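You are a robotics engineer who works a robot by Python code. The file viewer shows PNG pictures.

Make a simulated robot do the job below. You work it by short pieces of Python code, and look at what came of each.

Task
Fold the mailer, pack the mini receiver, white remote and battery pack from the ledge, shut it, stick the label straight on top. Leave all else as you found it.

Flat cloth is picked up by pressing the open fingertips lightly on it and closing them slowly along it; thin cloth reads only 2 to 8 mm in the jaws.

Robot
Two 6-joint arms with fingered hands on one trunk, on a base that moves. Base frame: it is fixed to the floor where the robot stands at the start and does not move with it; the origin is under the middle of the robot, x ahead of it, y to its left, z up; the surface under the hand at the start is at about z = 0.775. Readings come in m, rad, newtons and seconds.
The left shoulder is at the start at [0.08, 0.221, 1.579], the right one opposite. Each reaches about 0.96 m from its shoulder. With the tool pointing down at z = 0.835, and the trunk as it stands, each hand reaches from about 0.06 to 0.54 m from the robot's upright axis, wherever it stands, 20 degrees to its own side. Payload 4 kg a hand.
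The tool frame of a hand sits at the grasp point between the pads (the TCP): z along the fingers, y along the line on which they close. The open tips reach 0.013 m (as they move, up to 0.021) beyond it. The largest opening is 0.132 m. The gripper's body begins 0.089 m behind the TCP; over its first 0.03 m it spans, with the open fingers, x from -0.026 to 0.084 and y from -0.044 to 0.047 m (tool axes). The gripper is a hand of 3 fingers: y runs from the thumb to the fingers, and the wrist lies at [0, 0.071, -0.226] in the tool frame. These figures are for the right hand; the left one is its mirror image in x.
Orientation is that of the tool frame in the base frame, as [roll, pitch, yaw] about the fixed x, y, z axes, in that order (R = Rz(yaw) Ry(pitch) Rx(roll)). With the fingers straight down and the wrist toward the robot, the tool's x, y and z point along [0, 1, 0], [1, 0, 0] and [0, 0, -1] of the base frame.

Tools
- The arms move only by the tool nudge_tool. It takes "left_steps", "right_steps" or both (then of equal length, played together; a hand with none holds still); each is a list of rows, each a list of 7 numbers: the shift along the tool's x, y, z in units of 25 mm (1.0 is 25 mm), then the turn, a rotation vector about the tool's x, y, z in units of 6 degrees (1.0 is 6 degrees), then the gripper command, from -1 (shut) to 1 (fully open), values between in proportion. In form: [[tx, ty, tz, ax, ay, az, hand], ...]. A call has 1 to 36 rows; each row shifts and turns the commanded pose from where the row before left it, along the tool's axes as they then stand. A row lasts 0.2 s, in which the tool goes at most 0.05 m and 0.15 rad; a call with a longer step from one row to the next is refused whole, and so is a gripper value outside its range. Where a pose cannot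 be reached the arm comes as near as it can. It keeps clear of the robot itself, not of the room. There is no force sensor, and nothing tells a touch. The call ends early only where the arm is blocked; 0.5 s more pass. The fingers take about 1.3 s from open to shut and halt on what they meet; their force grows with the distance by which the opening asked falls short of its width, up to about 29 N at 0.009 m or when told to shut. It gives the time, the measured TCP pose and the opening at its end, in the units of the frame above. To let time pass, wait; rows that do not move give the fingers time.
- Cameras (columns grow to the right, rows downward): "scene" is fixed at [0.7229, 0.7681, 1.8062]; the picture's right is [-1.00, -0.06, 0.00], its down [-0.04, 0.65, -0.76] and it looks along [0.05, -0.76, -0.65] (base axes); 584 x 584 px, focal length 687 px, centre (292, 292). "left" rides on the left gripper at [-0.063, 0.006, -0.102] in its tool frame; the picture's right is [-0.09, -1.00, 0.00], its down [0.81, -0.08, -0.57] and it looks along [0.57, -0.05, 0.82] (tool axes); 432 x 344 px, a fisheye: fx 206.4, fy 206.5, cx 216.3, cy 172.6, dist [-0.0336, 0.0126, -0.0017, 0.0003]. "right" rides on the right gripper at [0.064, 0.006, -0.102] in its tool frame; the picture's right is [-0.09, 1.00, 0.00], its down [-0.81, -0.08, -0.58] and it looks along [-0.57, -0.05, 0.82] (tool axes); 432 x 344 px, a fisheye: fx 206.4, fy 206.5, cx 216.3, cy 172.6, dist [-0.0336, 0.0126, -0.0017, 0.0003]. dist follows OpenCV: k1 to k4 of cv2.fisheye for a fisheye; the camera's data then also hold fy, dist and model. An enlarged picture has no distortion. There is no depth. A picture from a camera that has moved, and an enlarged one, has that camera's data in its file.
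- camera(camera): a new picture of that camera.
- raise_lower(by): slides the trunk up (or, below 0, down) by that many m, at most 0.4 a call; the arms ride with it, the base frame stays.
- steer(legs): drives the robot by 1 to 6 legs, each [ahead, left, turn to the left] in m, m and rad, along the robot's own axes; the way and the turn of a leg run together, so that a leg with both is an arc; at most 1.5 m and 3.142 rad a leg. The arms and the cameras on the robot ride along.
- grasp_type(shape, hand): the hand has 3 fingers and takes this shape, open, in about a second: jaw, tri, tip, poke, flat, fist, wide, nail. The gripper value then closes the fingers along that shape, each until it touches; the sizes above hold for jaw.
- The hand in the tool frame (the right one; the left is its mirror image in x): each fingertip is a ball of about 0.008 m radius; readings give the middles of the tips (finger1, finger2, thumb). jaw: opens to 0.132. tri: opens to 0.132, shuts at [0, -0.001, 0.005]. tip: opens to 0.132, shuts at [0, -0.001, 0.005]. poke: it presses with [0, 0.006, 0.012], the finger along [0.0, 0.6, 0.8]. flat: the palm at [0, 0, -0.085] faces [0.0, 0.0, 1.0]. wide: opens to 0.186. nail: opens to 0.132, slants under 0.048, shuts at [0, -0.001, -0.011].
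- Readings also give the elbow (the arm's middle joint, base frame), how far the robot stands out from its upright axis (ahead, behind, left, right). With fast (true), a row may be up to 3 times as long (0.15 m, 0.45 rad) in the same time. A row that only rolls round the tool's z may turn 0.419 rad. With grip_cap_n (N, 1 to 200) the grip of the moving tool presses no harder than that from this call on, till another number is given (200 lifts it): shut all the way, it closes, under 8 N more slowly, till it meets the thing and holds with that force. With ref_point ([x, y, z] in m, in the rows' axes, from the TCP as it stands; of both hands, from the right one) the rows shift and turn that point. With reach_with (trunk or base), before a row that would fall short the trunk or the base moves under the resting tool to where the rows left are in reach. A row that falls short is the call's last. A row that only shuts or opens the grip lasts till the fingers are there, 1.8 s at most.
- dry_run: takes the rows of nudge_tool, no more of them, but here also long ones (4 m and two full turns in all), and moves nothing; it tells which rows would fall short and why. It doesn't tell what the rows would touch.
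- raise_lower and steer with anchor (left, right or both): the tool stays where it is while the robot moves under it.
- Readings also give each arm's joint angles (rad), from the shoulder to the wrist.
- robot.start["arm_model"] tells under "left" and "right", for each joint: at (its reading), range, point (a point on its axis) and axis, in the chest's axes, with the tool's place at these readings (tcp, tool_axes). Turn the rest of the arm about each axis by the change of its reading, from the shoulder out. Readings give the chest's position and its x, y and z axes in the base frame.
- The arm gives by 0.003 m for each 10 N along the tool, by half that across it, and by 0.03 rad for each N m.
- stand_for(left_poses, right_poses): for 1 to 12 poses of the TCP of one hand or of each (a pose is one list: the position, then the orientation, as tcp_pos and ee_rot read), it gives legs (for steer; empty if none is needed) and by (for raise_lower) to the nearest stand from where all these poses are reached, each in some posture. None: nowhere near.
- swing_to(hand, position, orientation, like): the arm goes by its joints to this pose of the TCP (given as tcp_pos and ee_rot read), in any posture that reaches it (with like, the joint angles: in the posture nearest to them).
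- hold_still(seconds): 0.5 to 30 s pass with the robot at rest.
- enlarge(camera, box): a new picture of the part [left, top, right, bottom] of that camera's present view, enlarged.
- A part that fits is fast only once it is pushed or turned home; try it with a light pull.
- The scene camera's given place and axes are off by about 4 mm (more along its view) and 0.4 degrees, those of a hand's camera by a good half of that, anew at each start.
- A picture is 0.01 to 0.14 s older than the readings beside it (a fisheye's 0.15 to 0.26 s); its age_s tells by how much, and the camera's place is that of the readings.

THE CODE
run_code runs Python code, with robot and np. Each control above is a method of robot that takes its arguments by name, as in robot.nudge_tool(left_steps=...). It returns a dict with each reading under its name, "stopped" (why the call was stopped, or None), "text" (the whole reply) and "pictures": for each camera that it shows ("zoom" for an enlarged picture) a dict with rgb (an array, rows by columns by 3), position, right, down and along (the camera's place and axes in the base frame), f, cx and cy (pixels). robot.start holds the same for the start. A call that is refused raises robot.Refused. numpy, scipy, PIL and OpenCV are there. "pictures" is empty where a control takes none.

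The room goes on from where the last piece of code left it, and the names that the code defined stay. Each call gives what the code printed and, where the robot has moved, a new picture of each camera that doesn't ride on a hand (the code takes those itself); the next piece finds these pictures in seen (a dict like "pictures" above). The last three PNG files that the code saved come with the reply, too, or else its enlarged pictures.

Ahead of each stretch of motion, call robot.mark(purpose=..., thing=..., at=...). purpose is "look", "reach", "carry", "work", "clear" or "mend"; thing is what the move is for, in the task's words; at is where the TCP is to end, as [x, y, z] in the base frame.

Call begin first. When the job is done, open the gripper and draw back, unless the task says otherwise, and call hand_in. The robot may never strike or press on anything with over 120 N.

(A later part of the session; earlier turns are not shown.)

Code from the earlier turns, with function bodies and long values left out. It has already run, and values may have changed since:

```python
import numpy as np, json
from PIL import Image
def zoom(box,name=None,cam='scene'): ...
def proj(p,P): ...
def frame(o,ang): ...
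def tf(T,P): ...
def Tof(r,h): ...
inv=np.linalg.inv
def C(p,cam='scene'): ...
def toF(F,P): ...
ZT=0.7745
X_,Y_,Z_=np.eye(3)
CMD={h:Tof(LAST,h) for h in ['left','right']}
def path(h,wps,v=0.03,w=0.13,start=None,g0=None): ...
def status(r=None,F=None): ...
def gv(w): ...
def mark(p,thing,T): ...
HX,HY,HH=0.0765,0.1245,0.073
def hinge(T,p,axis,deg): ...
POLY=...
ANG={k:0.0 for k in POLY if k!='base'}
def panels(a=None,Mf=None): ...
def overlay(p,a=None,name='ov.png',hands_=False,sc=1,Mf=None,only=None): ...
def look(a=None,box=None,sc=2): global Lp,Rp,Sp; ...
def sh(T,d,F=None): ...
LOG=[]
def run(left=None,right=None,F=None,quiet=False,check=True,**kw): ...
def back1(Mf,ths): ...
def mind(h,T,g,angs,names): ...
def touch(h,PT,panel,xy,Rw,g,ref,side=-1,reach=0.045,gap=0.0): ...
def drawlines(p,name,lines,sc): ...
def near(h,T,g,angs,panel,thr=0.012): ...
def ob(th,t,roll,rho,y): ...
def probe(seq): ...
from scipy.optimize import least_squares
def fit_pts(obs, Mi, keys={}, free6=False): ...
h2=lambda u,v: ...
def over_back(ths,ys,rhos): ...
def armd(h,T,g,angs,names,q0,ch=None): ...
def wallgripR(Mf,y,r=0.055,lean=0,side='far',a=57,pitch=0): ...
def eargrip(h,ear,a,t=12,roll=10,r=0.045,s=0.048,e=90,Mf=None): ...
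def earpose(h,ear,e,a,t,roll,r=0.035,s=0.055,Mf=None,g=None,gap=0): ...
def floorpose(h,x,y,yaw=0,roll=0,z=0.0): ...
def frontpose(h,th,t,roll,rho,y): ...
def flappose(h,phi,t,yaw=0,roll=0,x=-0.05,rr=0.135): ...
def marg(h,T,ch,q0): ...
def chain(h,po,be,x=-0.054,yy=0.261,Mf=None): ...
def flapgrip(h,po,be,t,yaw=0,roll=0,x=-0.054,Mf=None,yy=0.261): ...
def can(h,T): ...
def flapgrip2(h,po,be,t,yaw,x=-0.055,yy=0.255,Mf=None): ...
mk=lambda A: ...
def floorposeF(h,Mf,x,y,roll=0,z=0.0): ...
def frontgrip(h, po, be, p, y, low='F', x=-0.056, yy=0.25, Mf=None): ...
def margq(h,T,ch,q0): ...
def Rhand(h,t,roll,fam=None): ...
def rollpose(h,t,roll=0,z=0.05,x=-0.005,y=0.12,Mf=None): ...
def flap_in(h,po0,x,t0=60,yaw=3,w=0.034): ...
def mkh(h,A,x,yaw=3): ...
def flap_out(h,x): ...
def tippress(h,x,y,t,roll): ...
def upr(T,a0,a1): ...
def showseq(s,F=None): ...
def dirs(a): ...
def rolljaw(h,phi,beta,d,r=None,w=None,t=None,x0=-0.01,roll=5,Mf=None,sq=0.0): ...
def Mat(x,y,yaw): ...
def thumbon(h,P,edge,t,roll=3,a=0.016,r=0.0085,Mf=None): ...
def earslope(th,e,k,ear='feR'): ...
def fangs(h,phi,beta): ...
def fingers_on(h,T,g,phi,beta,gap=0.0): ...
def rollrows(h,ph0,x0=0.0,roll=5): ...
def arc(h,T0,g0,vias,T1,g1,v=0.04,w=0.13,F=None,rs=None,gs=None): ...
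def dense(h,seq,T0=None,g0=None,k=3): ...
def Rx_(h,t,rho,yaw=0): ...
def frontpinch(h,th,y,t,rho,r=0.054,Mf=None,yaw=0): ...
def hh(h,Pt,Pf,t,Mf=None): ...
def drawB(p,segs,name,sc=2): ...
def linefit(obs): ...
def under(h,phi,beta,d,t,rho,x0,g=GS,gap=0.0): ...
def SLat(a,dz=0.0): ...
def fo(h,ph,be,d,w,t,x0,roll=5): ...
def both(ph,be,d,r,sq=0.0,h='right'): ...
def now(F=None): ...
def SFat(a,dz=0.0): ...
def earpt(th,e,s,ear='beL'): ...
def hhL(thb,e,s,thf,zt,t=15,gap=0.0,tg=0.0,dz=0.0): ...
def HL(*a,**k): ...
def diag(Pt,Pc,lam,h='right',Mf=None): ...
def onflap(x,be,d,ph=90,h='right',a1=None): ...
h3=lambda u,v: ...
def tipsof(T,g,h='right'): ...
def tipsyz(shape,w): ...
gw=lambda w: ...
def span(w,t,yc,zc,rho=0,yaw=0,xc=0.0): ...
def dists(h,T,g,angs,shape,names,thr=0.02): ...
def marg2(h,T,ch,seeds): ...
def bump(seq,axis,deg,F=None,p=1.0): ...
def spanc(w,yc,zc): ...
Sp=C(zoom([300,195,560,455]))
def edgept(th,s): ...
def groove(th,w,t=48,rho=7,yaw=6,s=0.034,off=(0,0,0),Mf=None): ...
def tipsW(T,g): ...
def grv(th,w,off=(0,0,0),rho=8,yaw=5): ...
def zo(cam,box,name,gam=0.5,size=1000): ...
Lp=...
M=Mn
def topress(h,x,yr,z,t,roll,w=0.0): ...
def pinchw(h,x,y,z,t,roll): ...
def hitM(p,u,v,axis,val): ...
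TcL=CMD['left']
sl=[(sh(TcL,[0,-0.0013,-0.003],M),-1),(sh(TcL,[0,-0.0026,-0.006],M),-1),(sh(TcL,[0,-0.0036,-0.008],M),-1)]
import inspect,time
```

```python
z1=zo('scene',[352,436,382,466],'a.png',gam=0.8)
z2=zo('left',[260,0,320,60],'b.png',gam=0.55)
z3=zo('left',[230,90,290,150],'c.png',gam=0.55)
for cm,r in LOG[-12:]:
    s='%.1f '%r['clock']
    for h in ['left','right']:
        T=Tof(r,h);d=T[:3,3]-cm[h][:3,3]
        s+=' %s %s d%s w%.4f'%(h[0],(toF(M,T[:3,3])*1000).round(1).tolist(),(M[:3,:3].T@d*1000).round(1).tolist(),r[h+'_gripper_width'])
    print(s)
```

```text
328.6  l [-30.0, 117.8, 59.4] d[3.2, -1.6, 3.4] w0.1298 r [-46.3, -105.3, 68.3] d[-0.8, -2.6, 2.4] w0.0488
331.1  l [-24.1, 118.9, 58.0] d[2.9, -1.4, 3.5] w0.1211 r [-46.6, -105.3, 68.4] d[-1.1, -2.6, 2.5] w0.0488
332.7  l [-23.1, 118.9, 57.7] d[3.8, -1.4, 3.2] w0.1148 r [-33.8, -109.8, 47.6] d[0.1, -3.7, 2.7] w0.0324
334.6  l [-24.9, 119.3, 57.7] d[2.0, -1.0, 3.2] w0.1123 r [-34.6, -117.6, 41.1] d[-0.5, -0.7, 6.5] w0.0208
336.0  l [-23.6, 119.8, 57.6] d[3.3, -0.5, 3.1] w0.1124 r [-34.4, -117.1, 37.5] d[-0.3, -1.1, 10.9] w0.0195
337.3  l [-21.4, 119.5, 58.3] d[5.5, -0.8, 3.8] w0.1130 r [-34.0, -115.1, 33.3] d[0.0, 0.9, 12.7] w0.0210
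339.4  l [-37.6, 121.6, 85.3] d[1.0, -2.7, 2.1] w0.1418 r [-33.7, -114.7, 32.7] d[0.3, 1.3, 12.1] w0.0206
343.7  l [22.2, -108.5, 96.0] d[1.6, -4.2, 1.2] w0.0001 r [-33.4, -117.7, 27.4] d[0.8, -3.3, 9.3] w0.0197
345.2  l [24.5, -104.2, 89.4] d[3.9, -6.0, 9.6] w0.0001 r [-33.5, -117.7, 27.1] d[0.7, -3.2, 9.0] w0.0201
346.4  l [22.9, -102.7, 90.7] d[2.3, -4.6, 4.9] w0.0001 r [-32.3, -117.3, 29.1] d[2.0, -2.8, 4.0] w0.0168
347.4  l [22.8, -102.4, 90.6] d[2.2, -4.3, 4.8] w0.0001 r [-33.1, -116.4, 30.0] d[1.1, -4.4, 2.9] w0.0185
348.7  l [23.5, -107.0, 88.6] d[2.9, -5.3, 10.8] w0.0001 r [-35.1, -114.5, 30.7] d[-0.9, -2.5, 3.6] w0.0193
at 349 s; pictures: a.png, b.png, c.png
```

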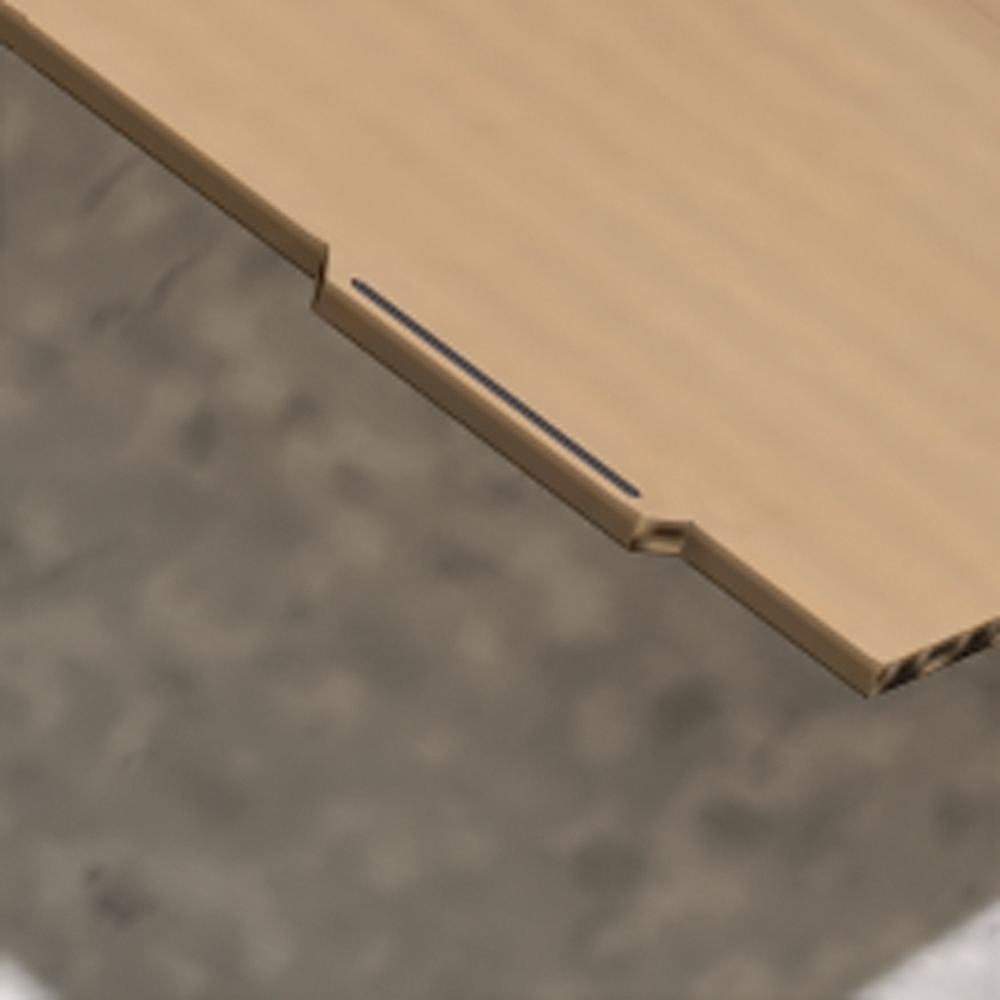

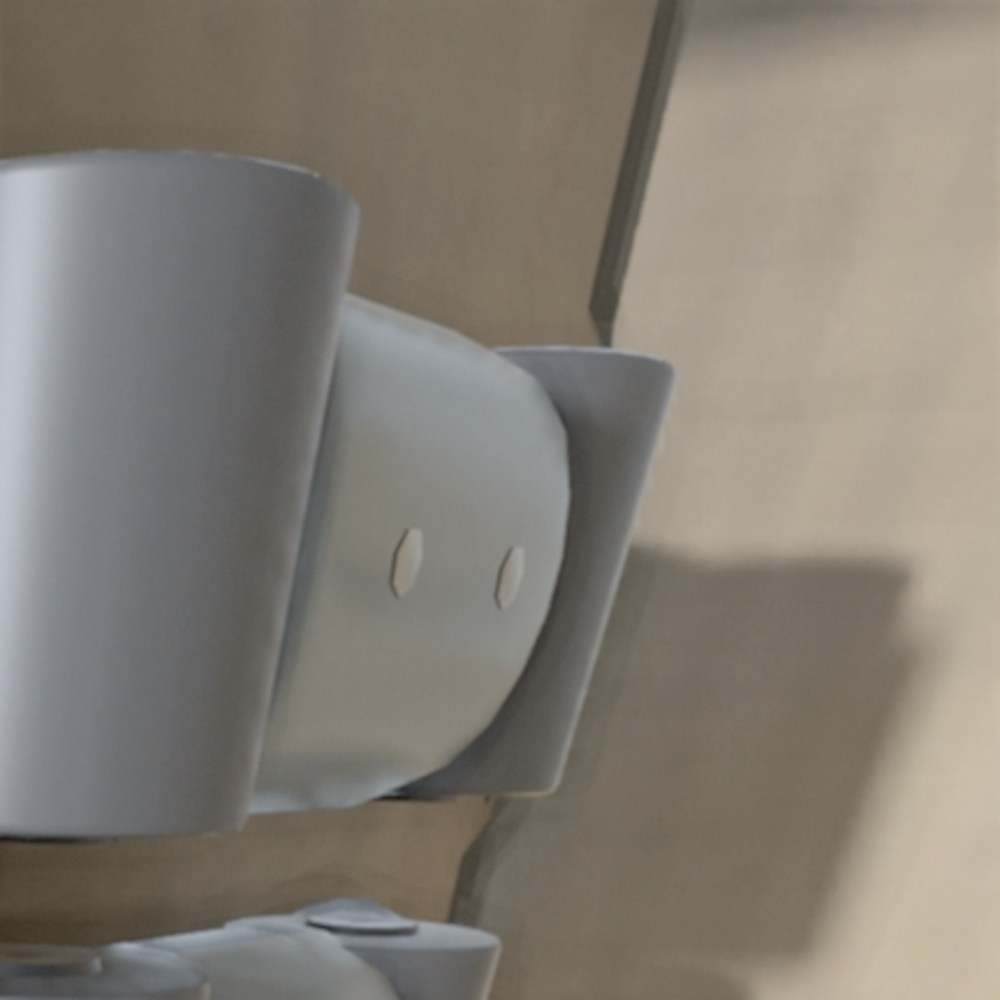

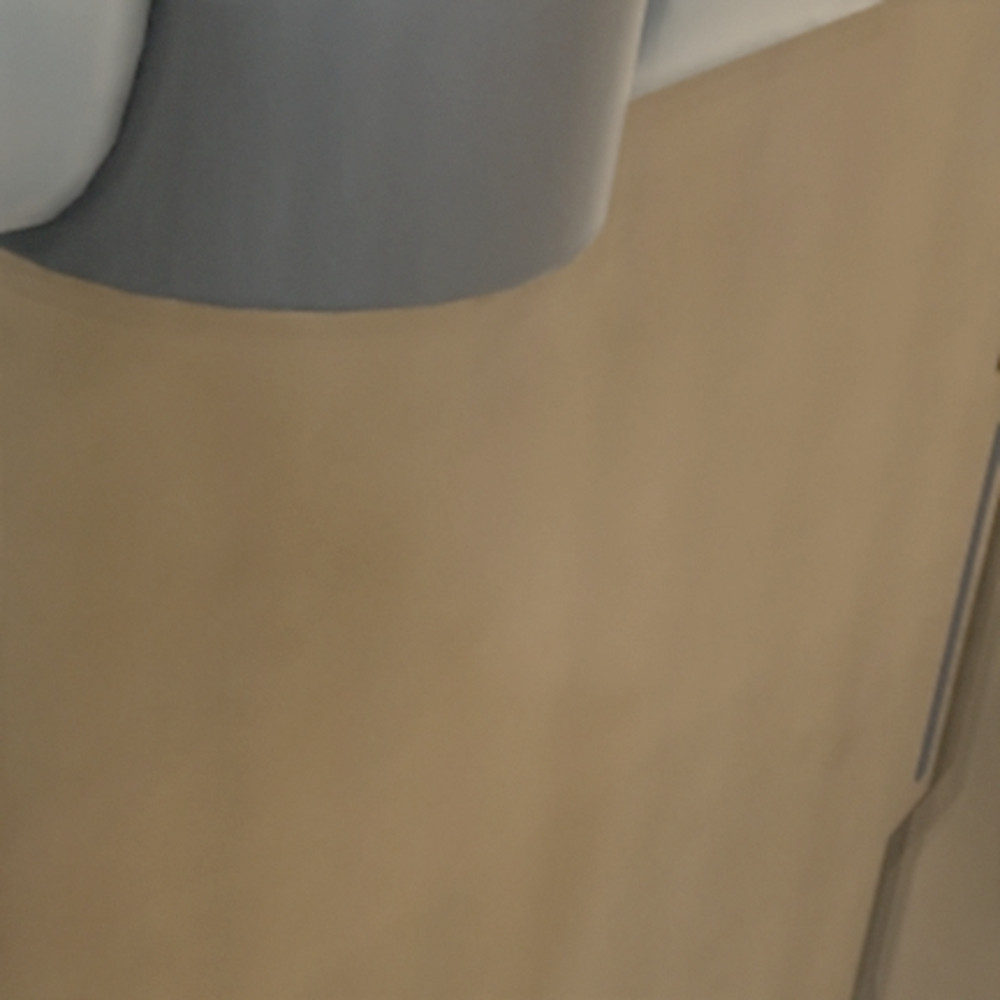

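```python
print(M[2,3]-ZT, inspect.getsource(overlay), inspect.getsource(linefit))
ANG.update(front=83,back=85,outL=12,spR=60,inR=116,outR=91)
look(None,[340,290,520,470])
```

```text
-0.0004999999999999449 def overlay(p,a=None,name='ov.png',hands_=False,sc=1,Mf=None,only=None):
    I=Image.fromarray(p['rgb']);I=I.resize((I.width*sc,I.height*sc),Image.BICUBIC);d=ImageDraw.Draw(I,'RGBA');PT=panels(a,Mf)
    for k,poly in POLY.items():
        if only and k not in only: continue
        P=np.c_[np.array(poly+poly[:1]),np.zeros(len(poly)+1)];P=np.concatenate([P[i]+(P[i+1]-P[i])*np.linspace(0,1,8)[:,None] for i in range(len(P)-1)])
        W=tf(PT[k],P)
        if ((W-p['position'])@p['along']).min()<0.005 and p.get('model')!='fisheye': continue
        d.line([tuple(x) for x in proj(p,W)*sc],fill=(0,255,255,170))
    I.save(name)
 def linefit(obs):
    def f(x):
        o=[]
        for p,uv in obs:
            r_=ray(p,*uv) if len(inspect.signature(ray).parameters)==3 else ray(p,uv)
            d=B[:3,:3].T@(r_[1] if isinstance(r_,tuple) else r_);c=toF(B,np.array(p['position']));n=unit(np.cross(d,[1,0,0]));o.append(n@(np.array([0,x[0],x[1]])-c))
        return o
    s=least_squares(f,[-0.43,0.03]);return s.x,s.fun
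at 349 s; pictures: s.png, l.png, r.png
```

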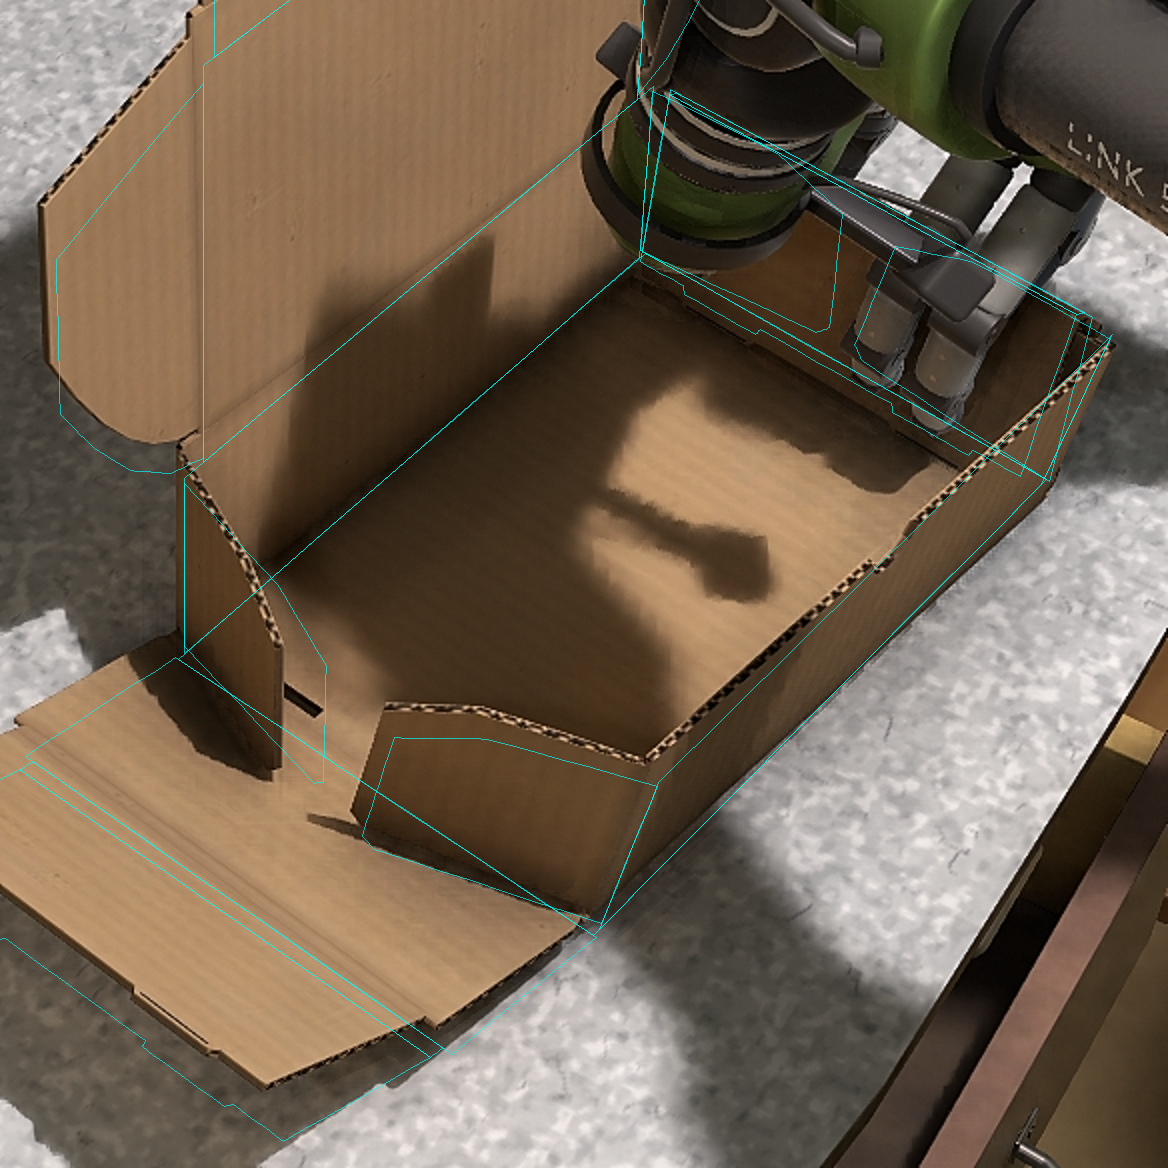

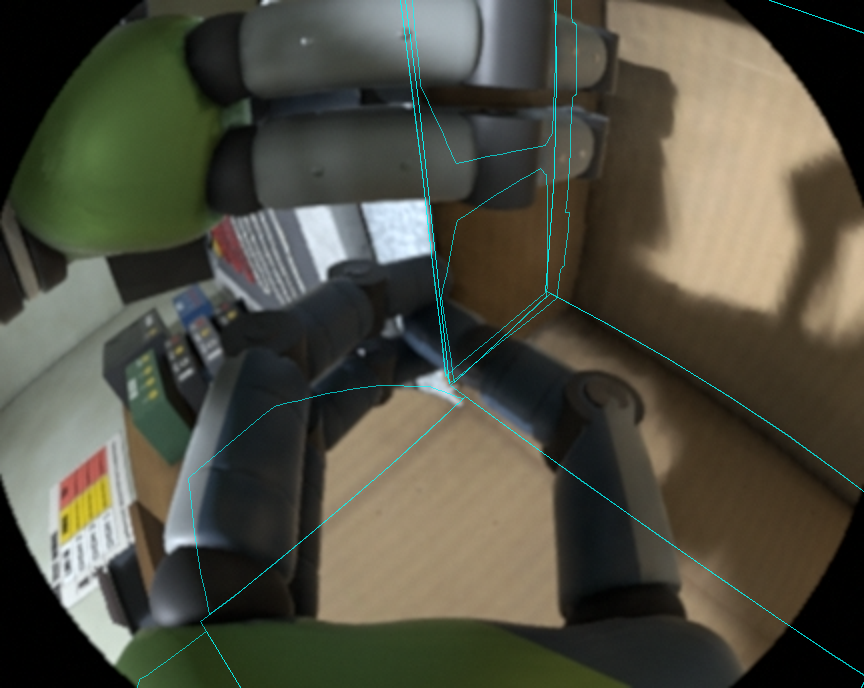

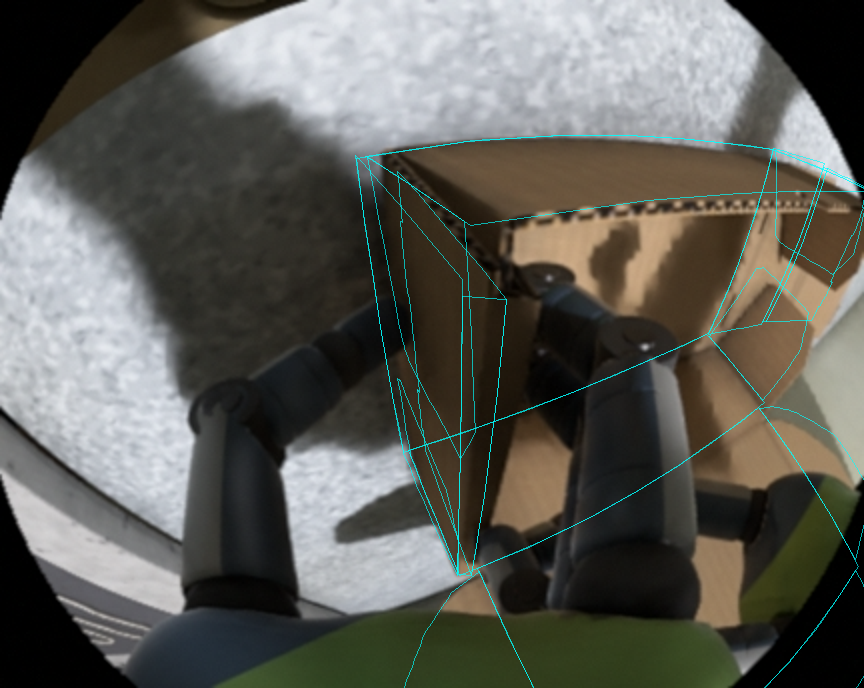

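```python
obs=[(Sp,'front',(-0.1495,0.1215,0),(648/2,762/2)),(Sp,'front',(-0.1495,-0.1215,0),(1111/2,342/2)),
(Sp,'back',(0.1495,0.1215,0),(181/2,443/2)),(Sp,'outL',(-0.0775,0.198,0.0015),(437/2,1023/2)),(Sp,'outL',(0.0775,0.198,0.0015),(15/2,718/2)),
(Sp,'base',(-0.0775,0.1245,0.0015),(583/2,917/2)),(Sp,'base',(0.0775,0.1245,0.0015),(172/2,632/2)),
(Sp,'dustL',(0.27,0.1765,0),(41/2,203/2)),(Sp,'feL',(-0.132,0.1935,0),(387/2,707/2)),(Sp,'beL',(0.132,0.1935,0),(279/2,645/2)),
(Sp,'inL',(-0.072,0.275,0.0015),(267/2,1084/2)),
(Rp,'front',(-0.1495,-0.1215,0),(511/2,222/2)),(Rp,'base',(-0.0775,-0.1245,0),(388/2,153/2))]
Mn,an=fit_pts(obs,M,dict(front=83,back=85,outL=12,feL=65,beL=65,inL=4,lid=0),free6=True)
print(np.round(inv(M)@Mn,4))
overlay(Sp,an,'s.png',sc=2,Mf=Mn);overlay(Lp,an,'l.png',sc=2,Mf=Mn);overlay(Rp,an,'r.png',sc=2,Mf=Mn)
```

```text
res [[0.7, -1.4], [0.0, -2.6], [-2.9, 1.6], [0.2, 0.0], [-1.1, -0.3], [-0.5, 0.1], [-3.8, -1.3], [-0.0, 0.0], [-1.1, -0.3], [0.1, 0.3], [3.6, 0.5], [0.1, -0.6], [-4.0, -1.9]] (array([-0.0324, -0.1339,  0.0076]), np.float64(-9.98)) [ 0.0081  0.034  -0.0078] {'front': np.float64(83.4), 'back': np.float64(83.9), 'outL': np.float64(12.6), 'feL': np.float64(66.2), 'beL': np.float64(63.8), 'inL': np.float64(7.4), 'lid': np.float64(-1.6)}
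[[ 0.9999  0.0146 -0.0083  0.0004]
 [-0.0148  0.9993 -0.0339  0.0055]
 [ 0.0078  0.034   0.9994  0.0081]
 [ 0.      0.      0.      1.    ]]
at 349 s; pictures: s.png, l.png, r.png
```

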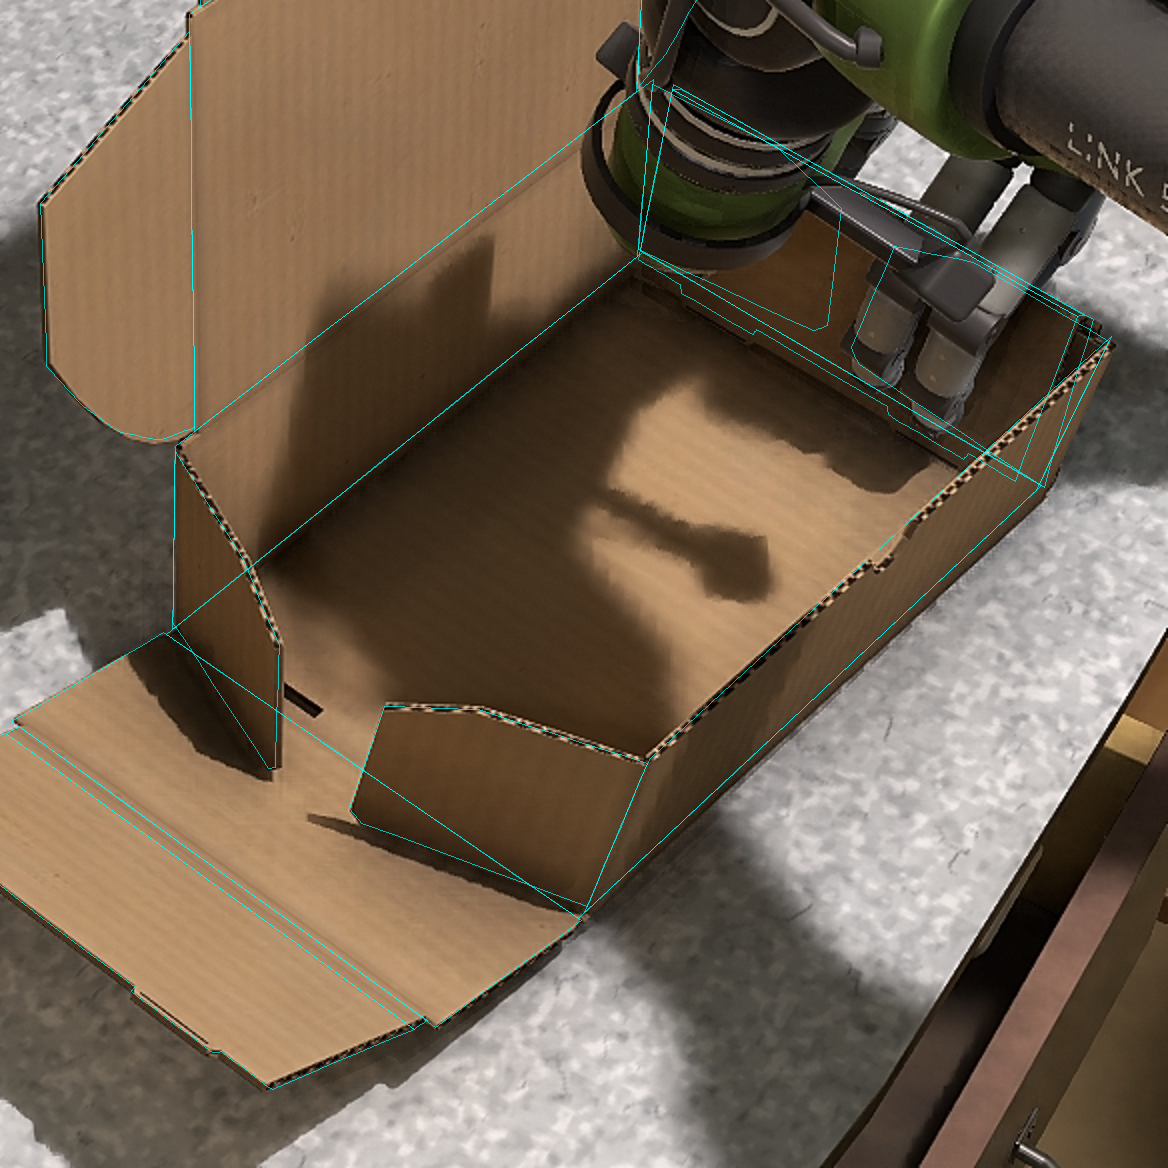

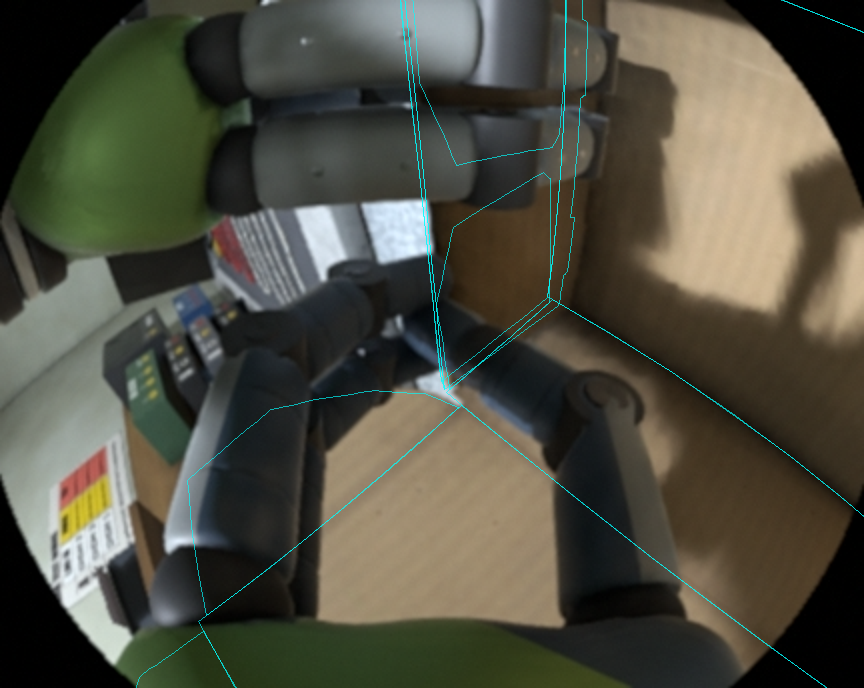

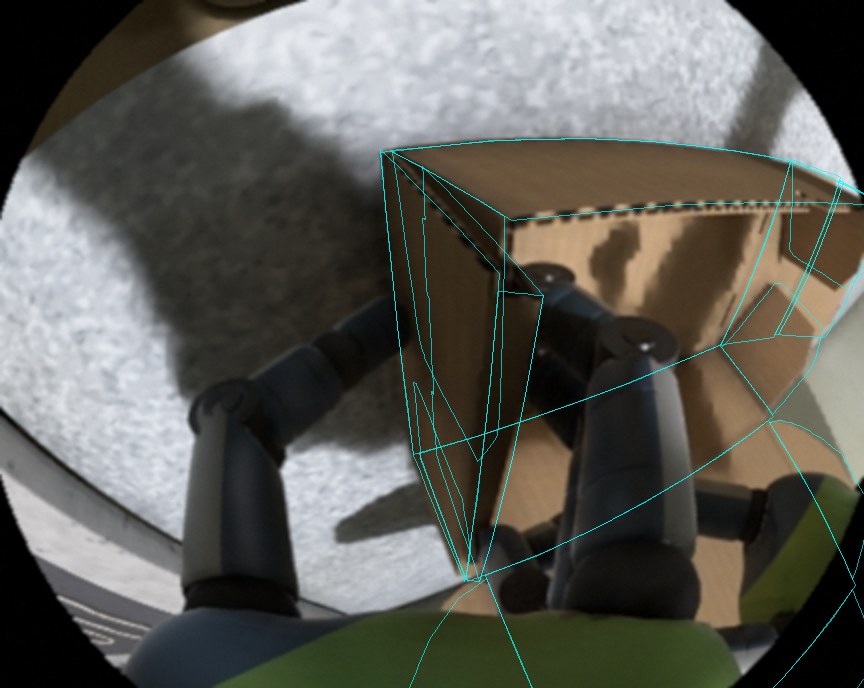

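```python
def fit_edge(obs,Mi,keys,ys=-HY):
    ks=list(keys)
    def mk(x):
        Mf=Mi@frame(x[:2],x[2]);Mf[2,3]=ZT-0.001
        Mf=hinge(Mf,[0,ys,0],X_,x[3]);return Mf,dict(zip(ks,x[4:]))
    def f(x):
        Mf,a=mk(x);PT=panels(a,Mf)
        return np.concatenate([proj(p,tf(PT[k],q))-np.array(uv) for p,k,q,uv in obs])
    s=least_squares(f,np.r_[0,0,0,0,[keys[k] for k in ks]],x_scale=np.r_[.001,.001,.01,1,[1]*len(ks)],loss='soft_l1')
    Mf,a=mk(s.x);print('res',f(s.x).reshape(-1,2).round(1).tolist(),s.x[:4].round(4),{k:round(v,1) for k,v in a.items()});return Mf,a
obs2=obs+[(Sp,'base',(0.075,-0.12,0.0015),(630/2,275/2)),(Lp,'base',(0.075,-0.12,0.0015),(568/2,312/2))]
Mn,an=fit_edge(obs2,M,dict(front=83,back=85,outL=12,feL=65,beL=65,inL=4,lid=0))
overlay(Sp,an,'s.png',sc=2,Mf=Mn)
z2=zo('right',[225,95,290,160],'b.png',gam=0.4)
z3=zo('scene',[498,334,516,352],'c.png',gam=0.5)
```

```text
res [[0.3, -2.9], [-4.3, 1.2], [-4.4, 2.9], [0.4, -1.1], [-2.9, 0.6], [-1.5, 1.1], [-6.4, 1.6], [0.5, -3.1], [-2.1, -0.3], [0.1, 0.3], [3.4, 0.5], [-3.5, -1.3], [-0.9, -2.7], [-0.6, -1.6], [-1.6, -6.3]] [ 0.0005  0.0088 -0.0081  3.2542] {'front': np.float64(83.6), 'back': np.float64(84.1), 'outL': np.float64(12.8), 'feL': np.float64(65.9), 'beL': np.float64(64.2), 'inL': np.float64(5.4), 'lid': np.float64(-1.9)}
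at 349 s; pictures: s.png, b.png, c.png
```

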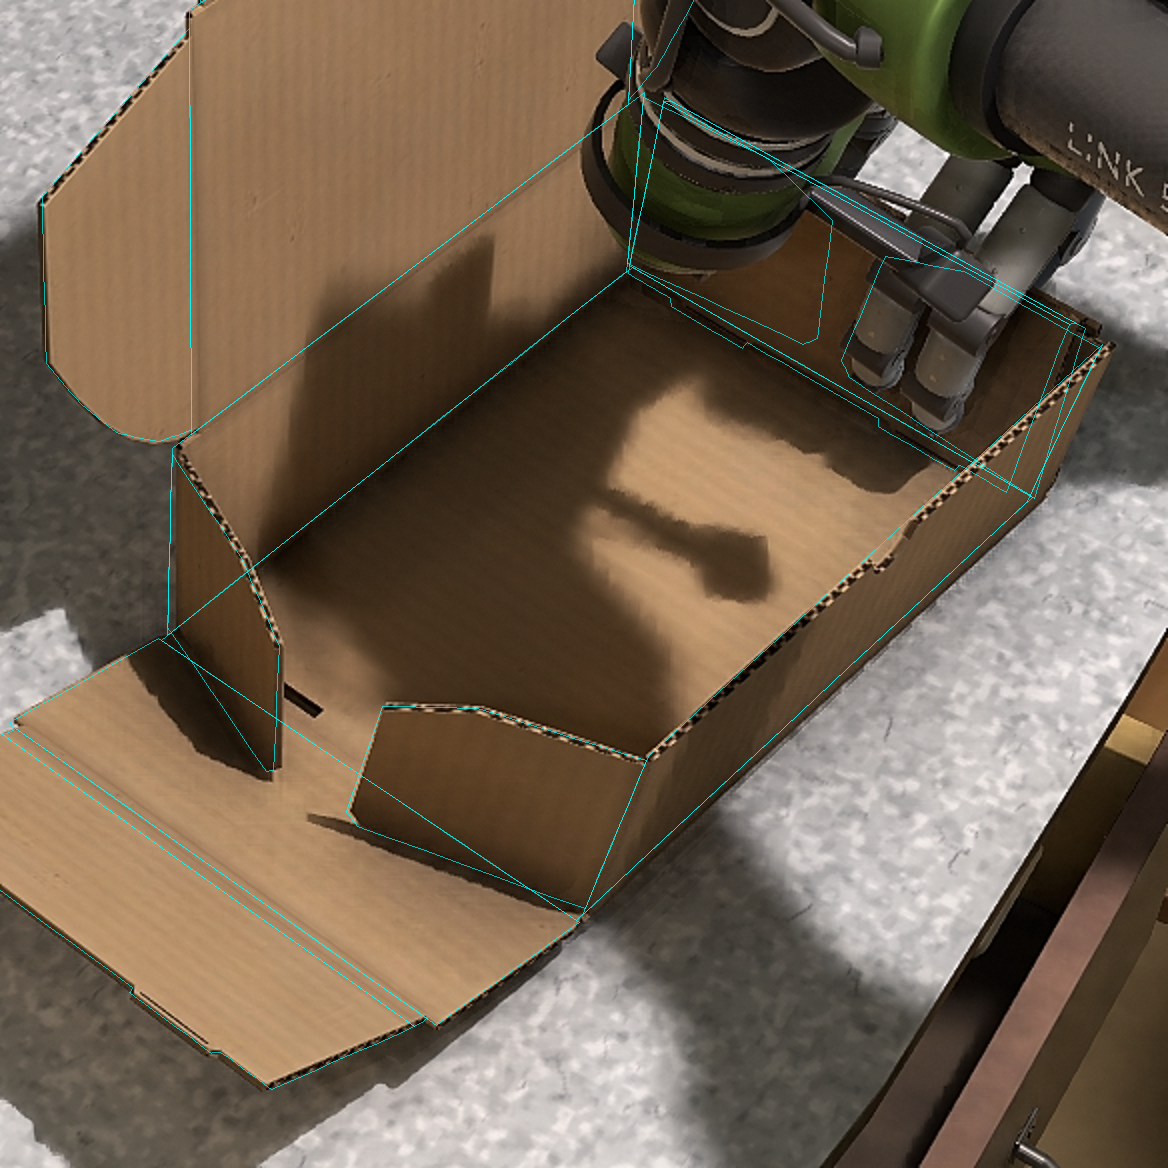

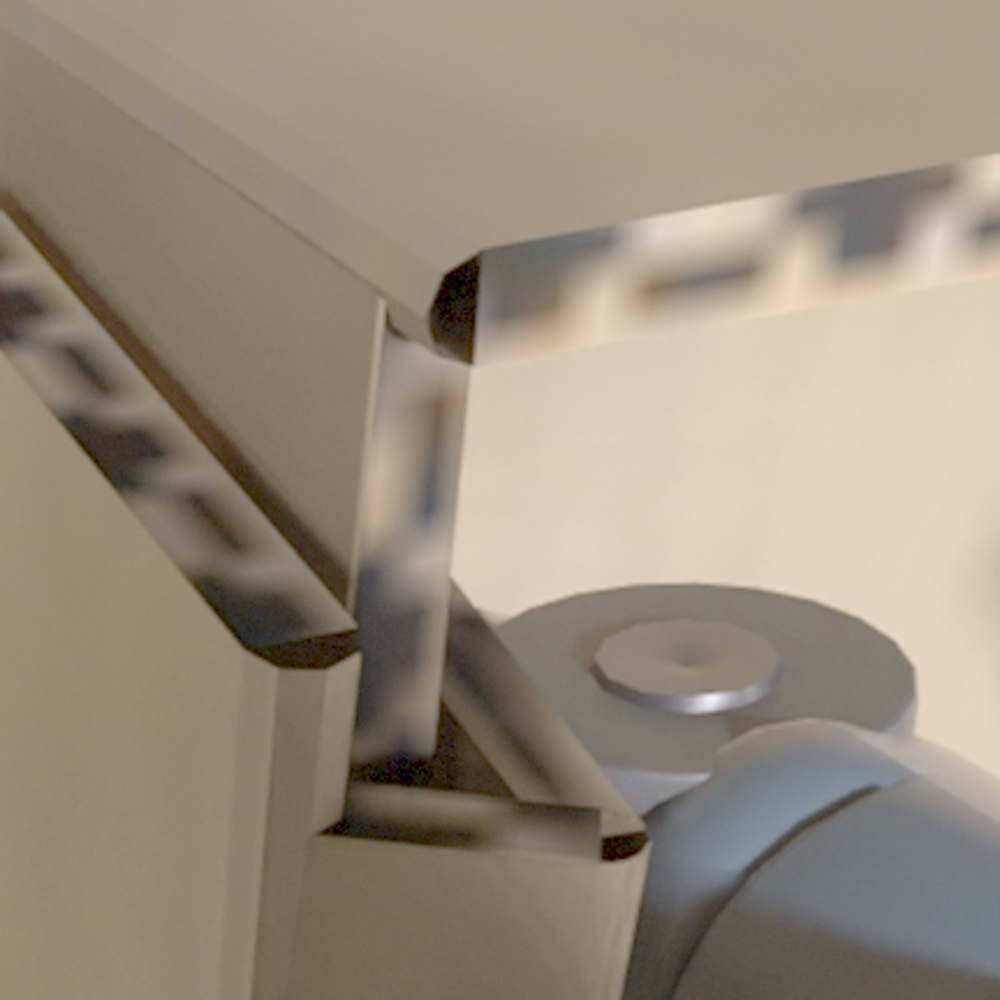

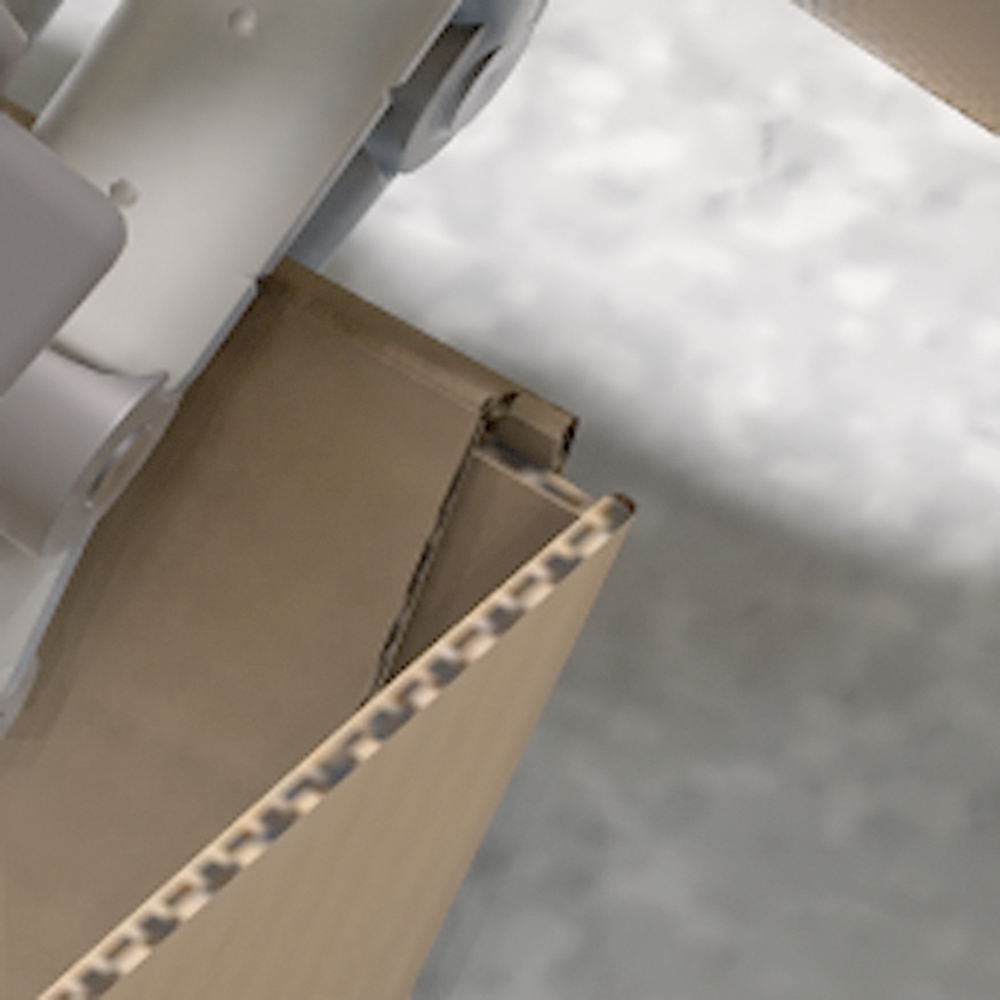

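```python
def zc(cam,box,name,lo=None,hi=None,size=1000):
    z=C(robot.enlarge(camera=cam,box=box)['pictures']['zoom'],cam) if cam!='scene' else C(zoom(box))
    im=z['rgb'].astype(float);g=im.mean(2);lo=np.percentile(g,1) if lo is None else lo;hi=np.percentile(g,80) if hi is None else hi
    im=np.clip((im-lo*0.8)/(hi*1.25-lo*0.8),0,1)*255
    Image.fromarray(im.astype(np.uint8)).resize((size,size*im.shape[0]//im.shape[1]),Image.BICUBIC).save(name);return z
za=zc('scene',[441,332,463,350],'a.png')
zb=zc('left',[270,110,310,165],'b.png',size=800)
```

```text
at 349 s; pictures: a.png, b.png
```

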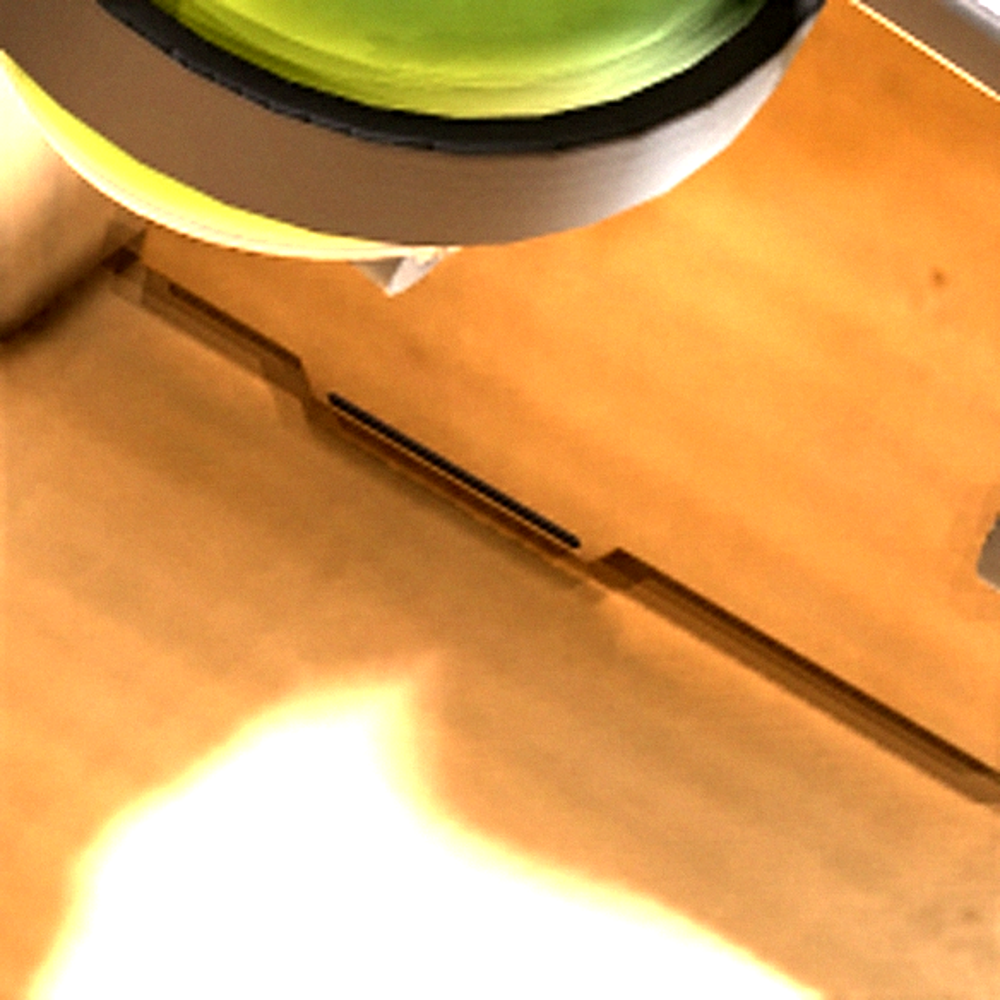

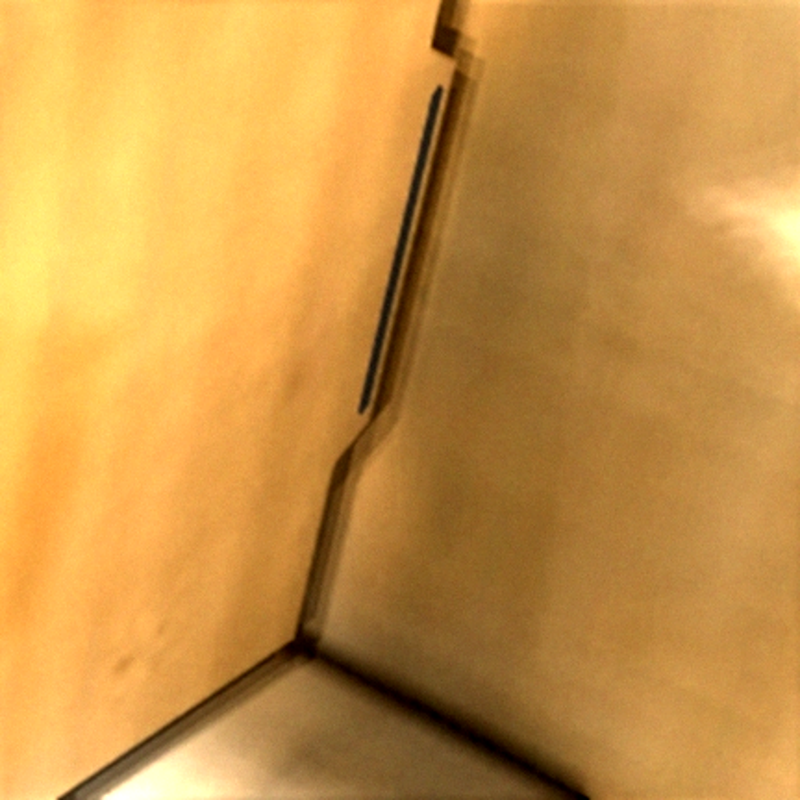

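```python
TL=sh(CMD['left'],[0,0.004,0.0075],M)
mark('work','mailer',TL)
run(left=path('left',[(TL,-1,0.005)]),F=M)
TR=sh(CMD['right'],[0,-0.0015,0],M)
mark('work','mailer',TR)
run(right=[(TR,gv(0.015)),(TR,-1)],F=M,grip_cap_n=7)
za=zo('scene',[436,326,470,360],'a.png',gam=0.55)
z2=zo('right',[200,80,320,200],'b.png',gam=0.4)
z1=zo('scene',[340,290,520,470],'c.png',gam=0.7)
```

```text
left tcp [ 0.023  -0.1045  0.0902] meas-cmd(mm) [ 2.4 -6.7  4.9] ang 0.40 w 0.0001 tips [[0.0112, -0.1103, 0.0868], [0.0349, -0.1082, 0.0922], [0.0225, -0.1069, 0.0912]]
right tcp [-0.0341 -0.1152  0.0297] meas-cmd(mm) [ 0.1 -3.2  2.6] ang 0.29 w 0.0191 tips [[-0.0462, -0.0992, 0.03], [-0.0227, -0.0987, 0.0333], [-0.0331, -0.1238, 0.0269]]
stopped None clock 349.8
chest tilt [-0.0011  0.0005]
left tcp [ 0.0229 -0.1041  0.0902] meas-cmd(mm) [ 2.3 -6.4  4.9] ang 0.33 w 0.0001 tips [[0.0112, -0.1099, 0.0868], [0.0349, -0.1079, 0.0923], [0.0225, -0.1065, 0.0912]]
right tcp [-0.0337 -0.1143  0.0286] meas-cmd(mm) [ 0.5 -0.8  1.5] ang 0.29 w 0.0151 tips [[-0.0454, -0.0991, 0.0277], [-0.0223, -0.0997, 0.031], [-0.0336, -0.1239, 0.0224]]
stopped None clock 350.9
chest tilt [-0.0013  0.0002]
at 351 s; pictures: scene, a.png, b.png, c.png
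```

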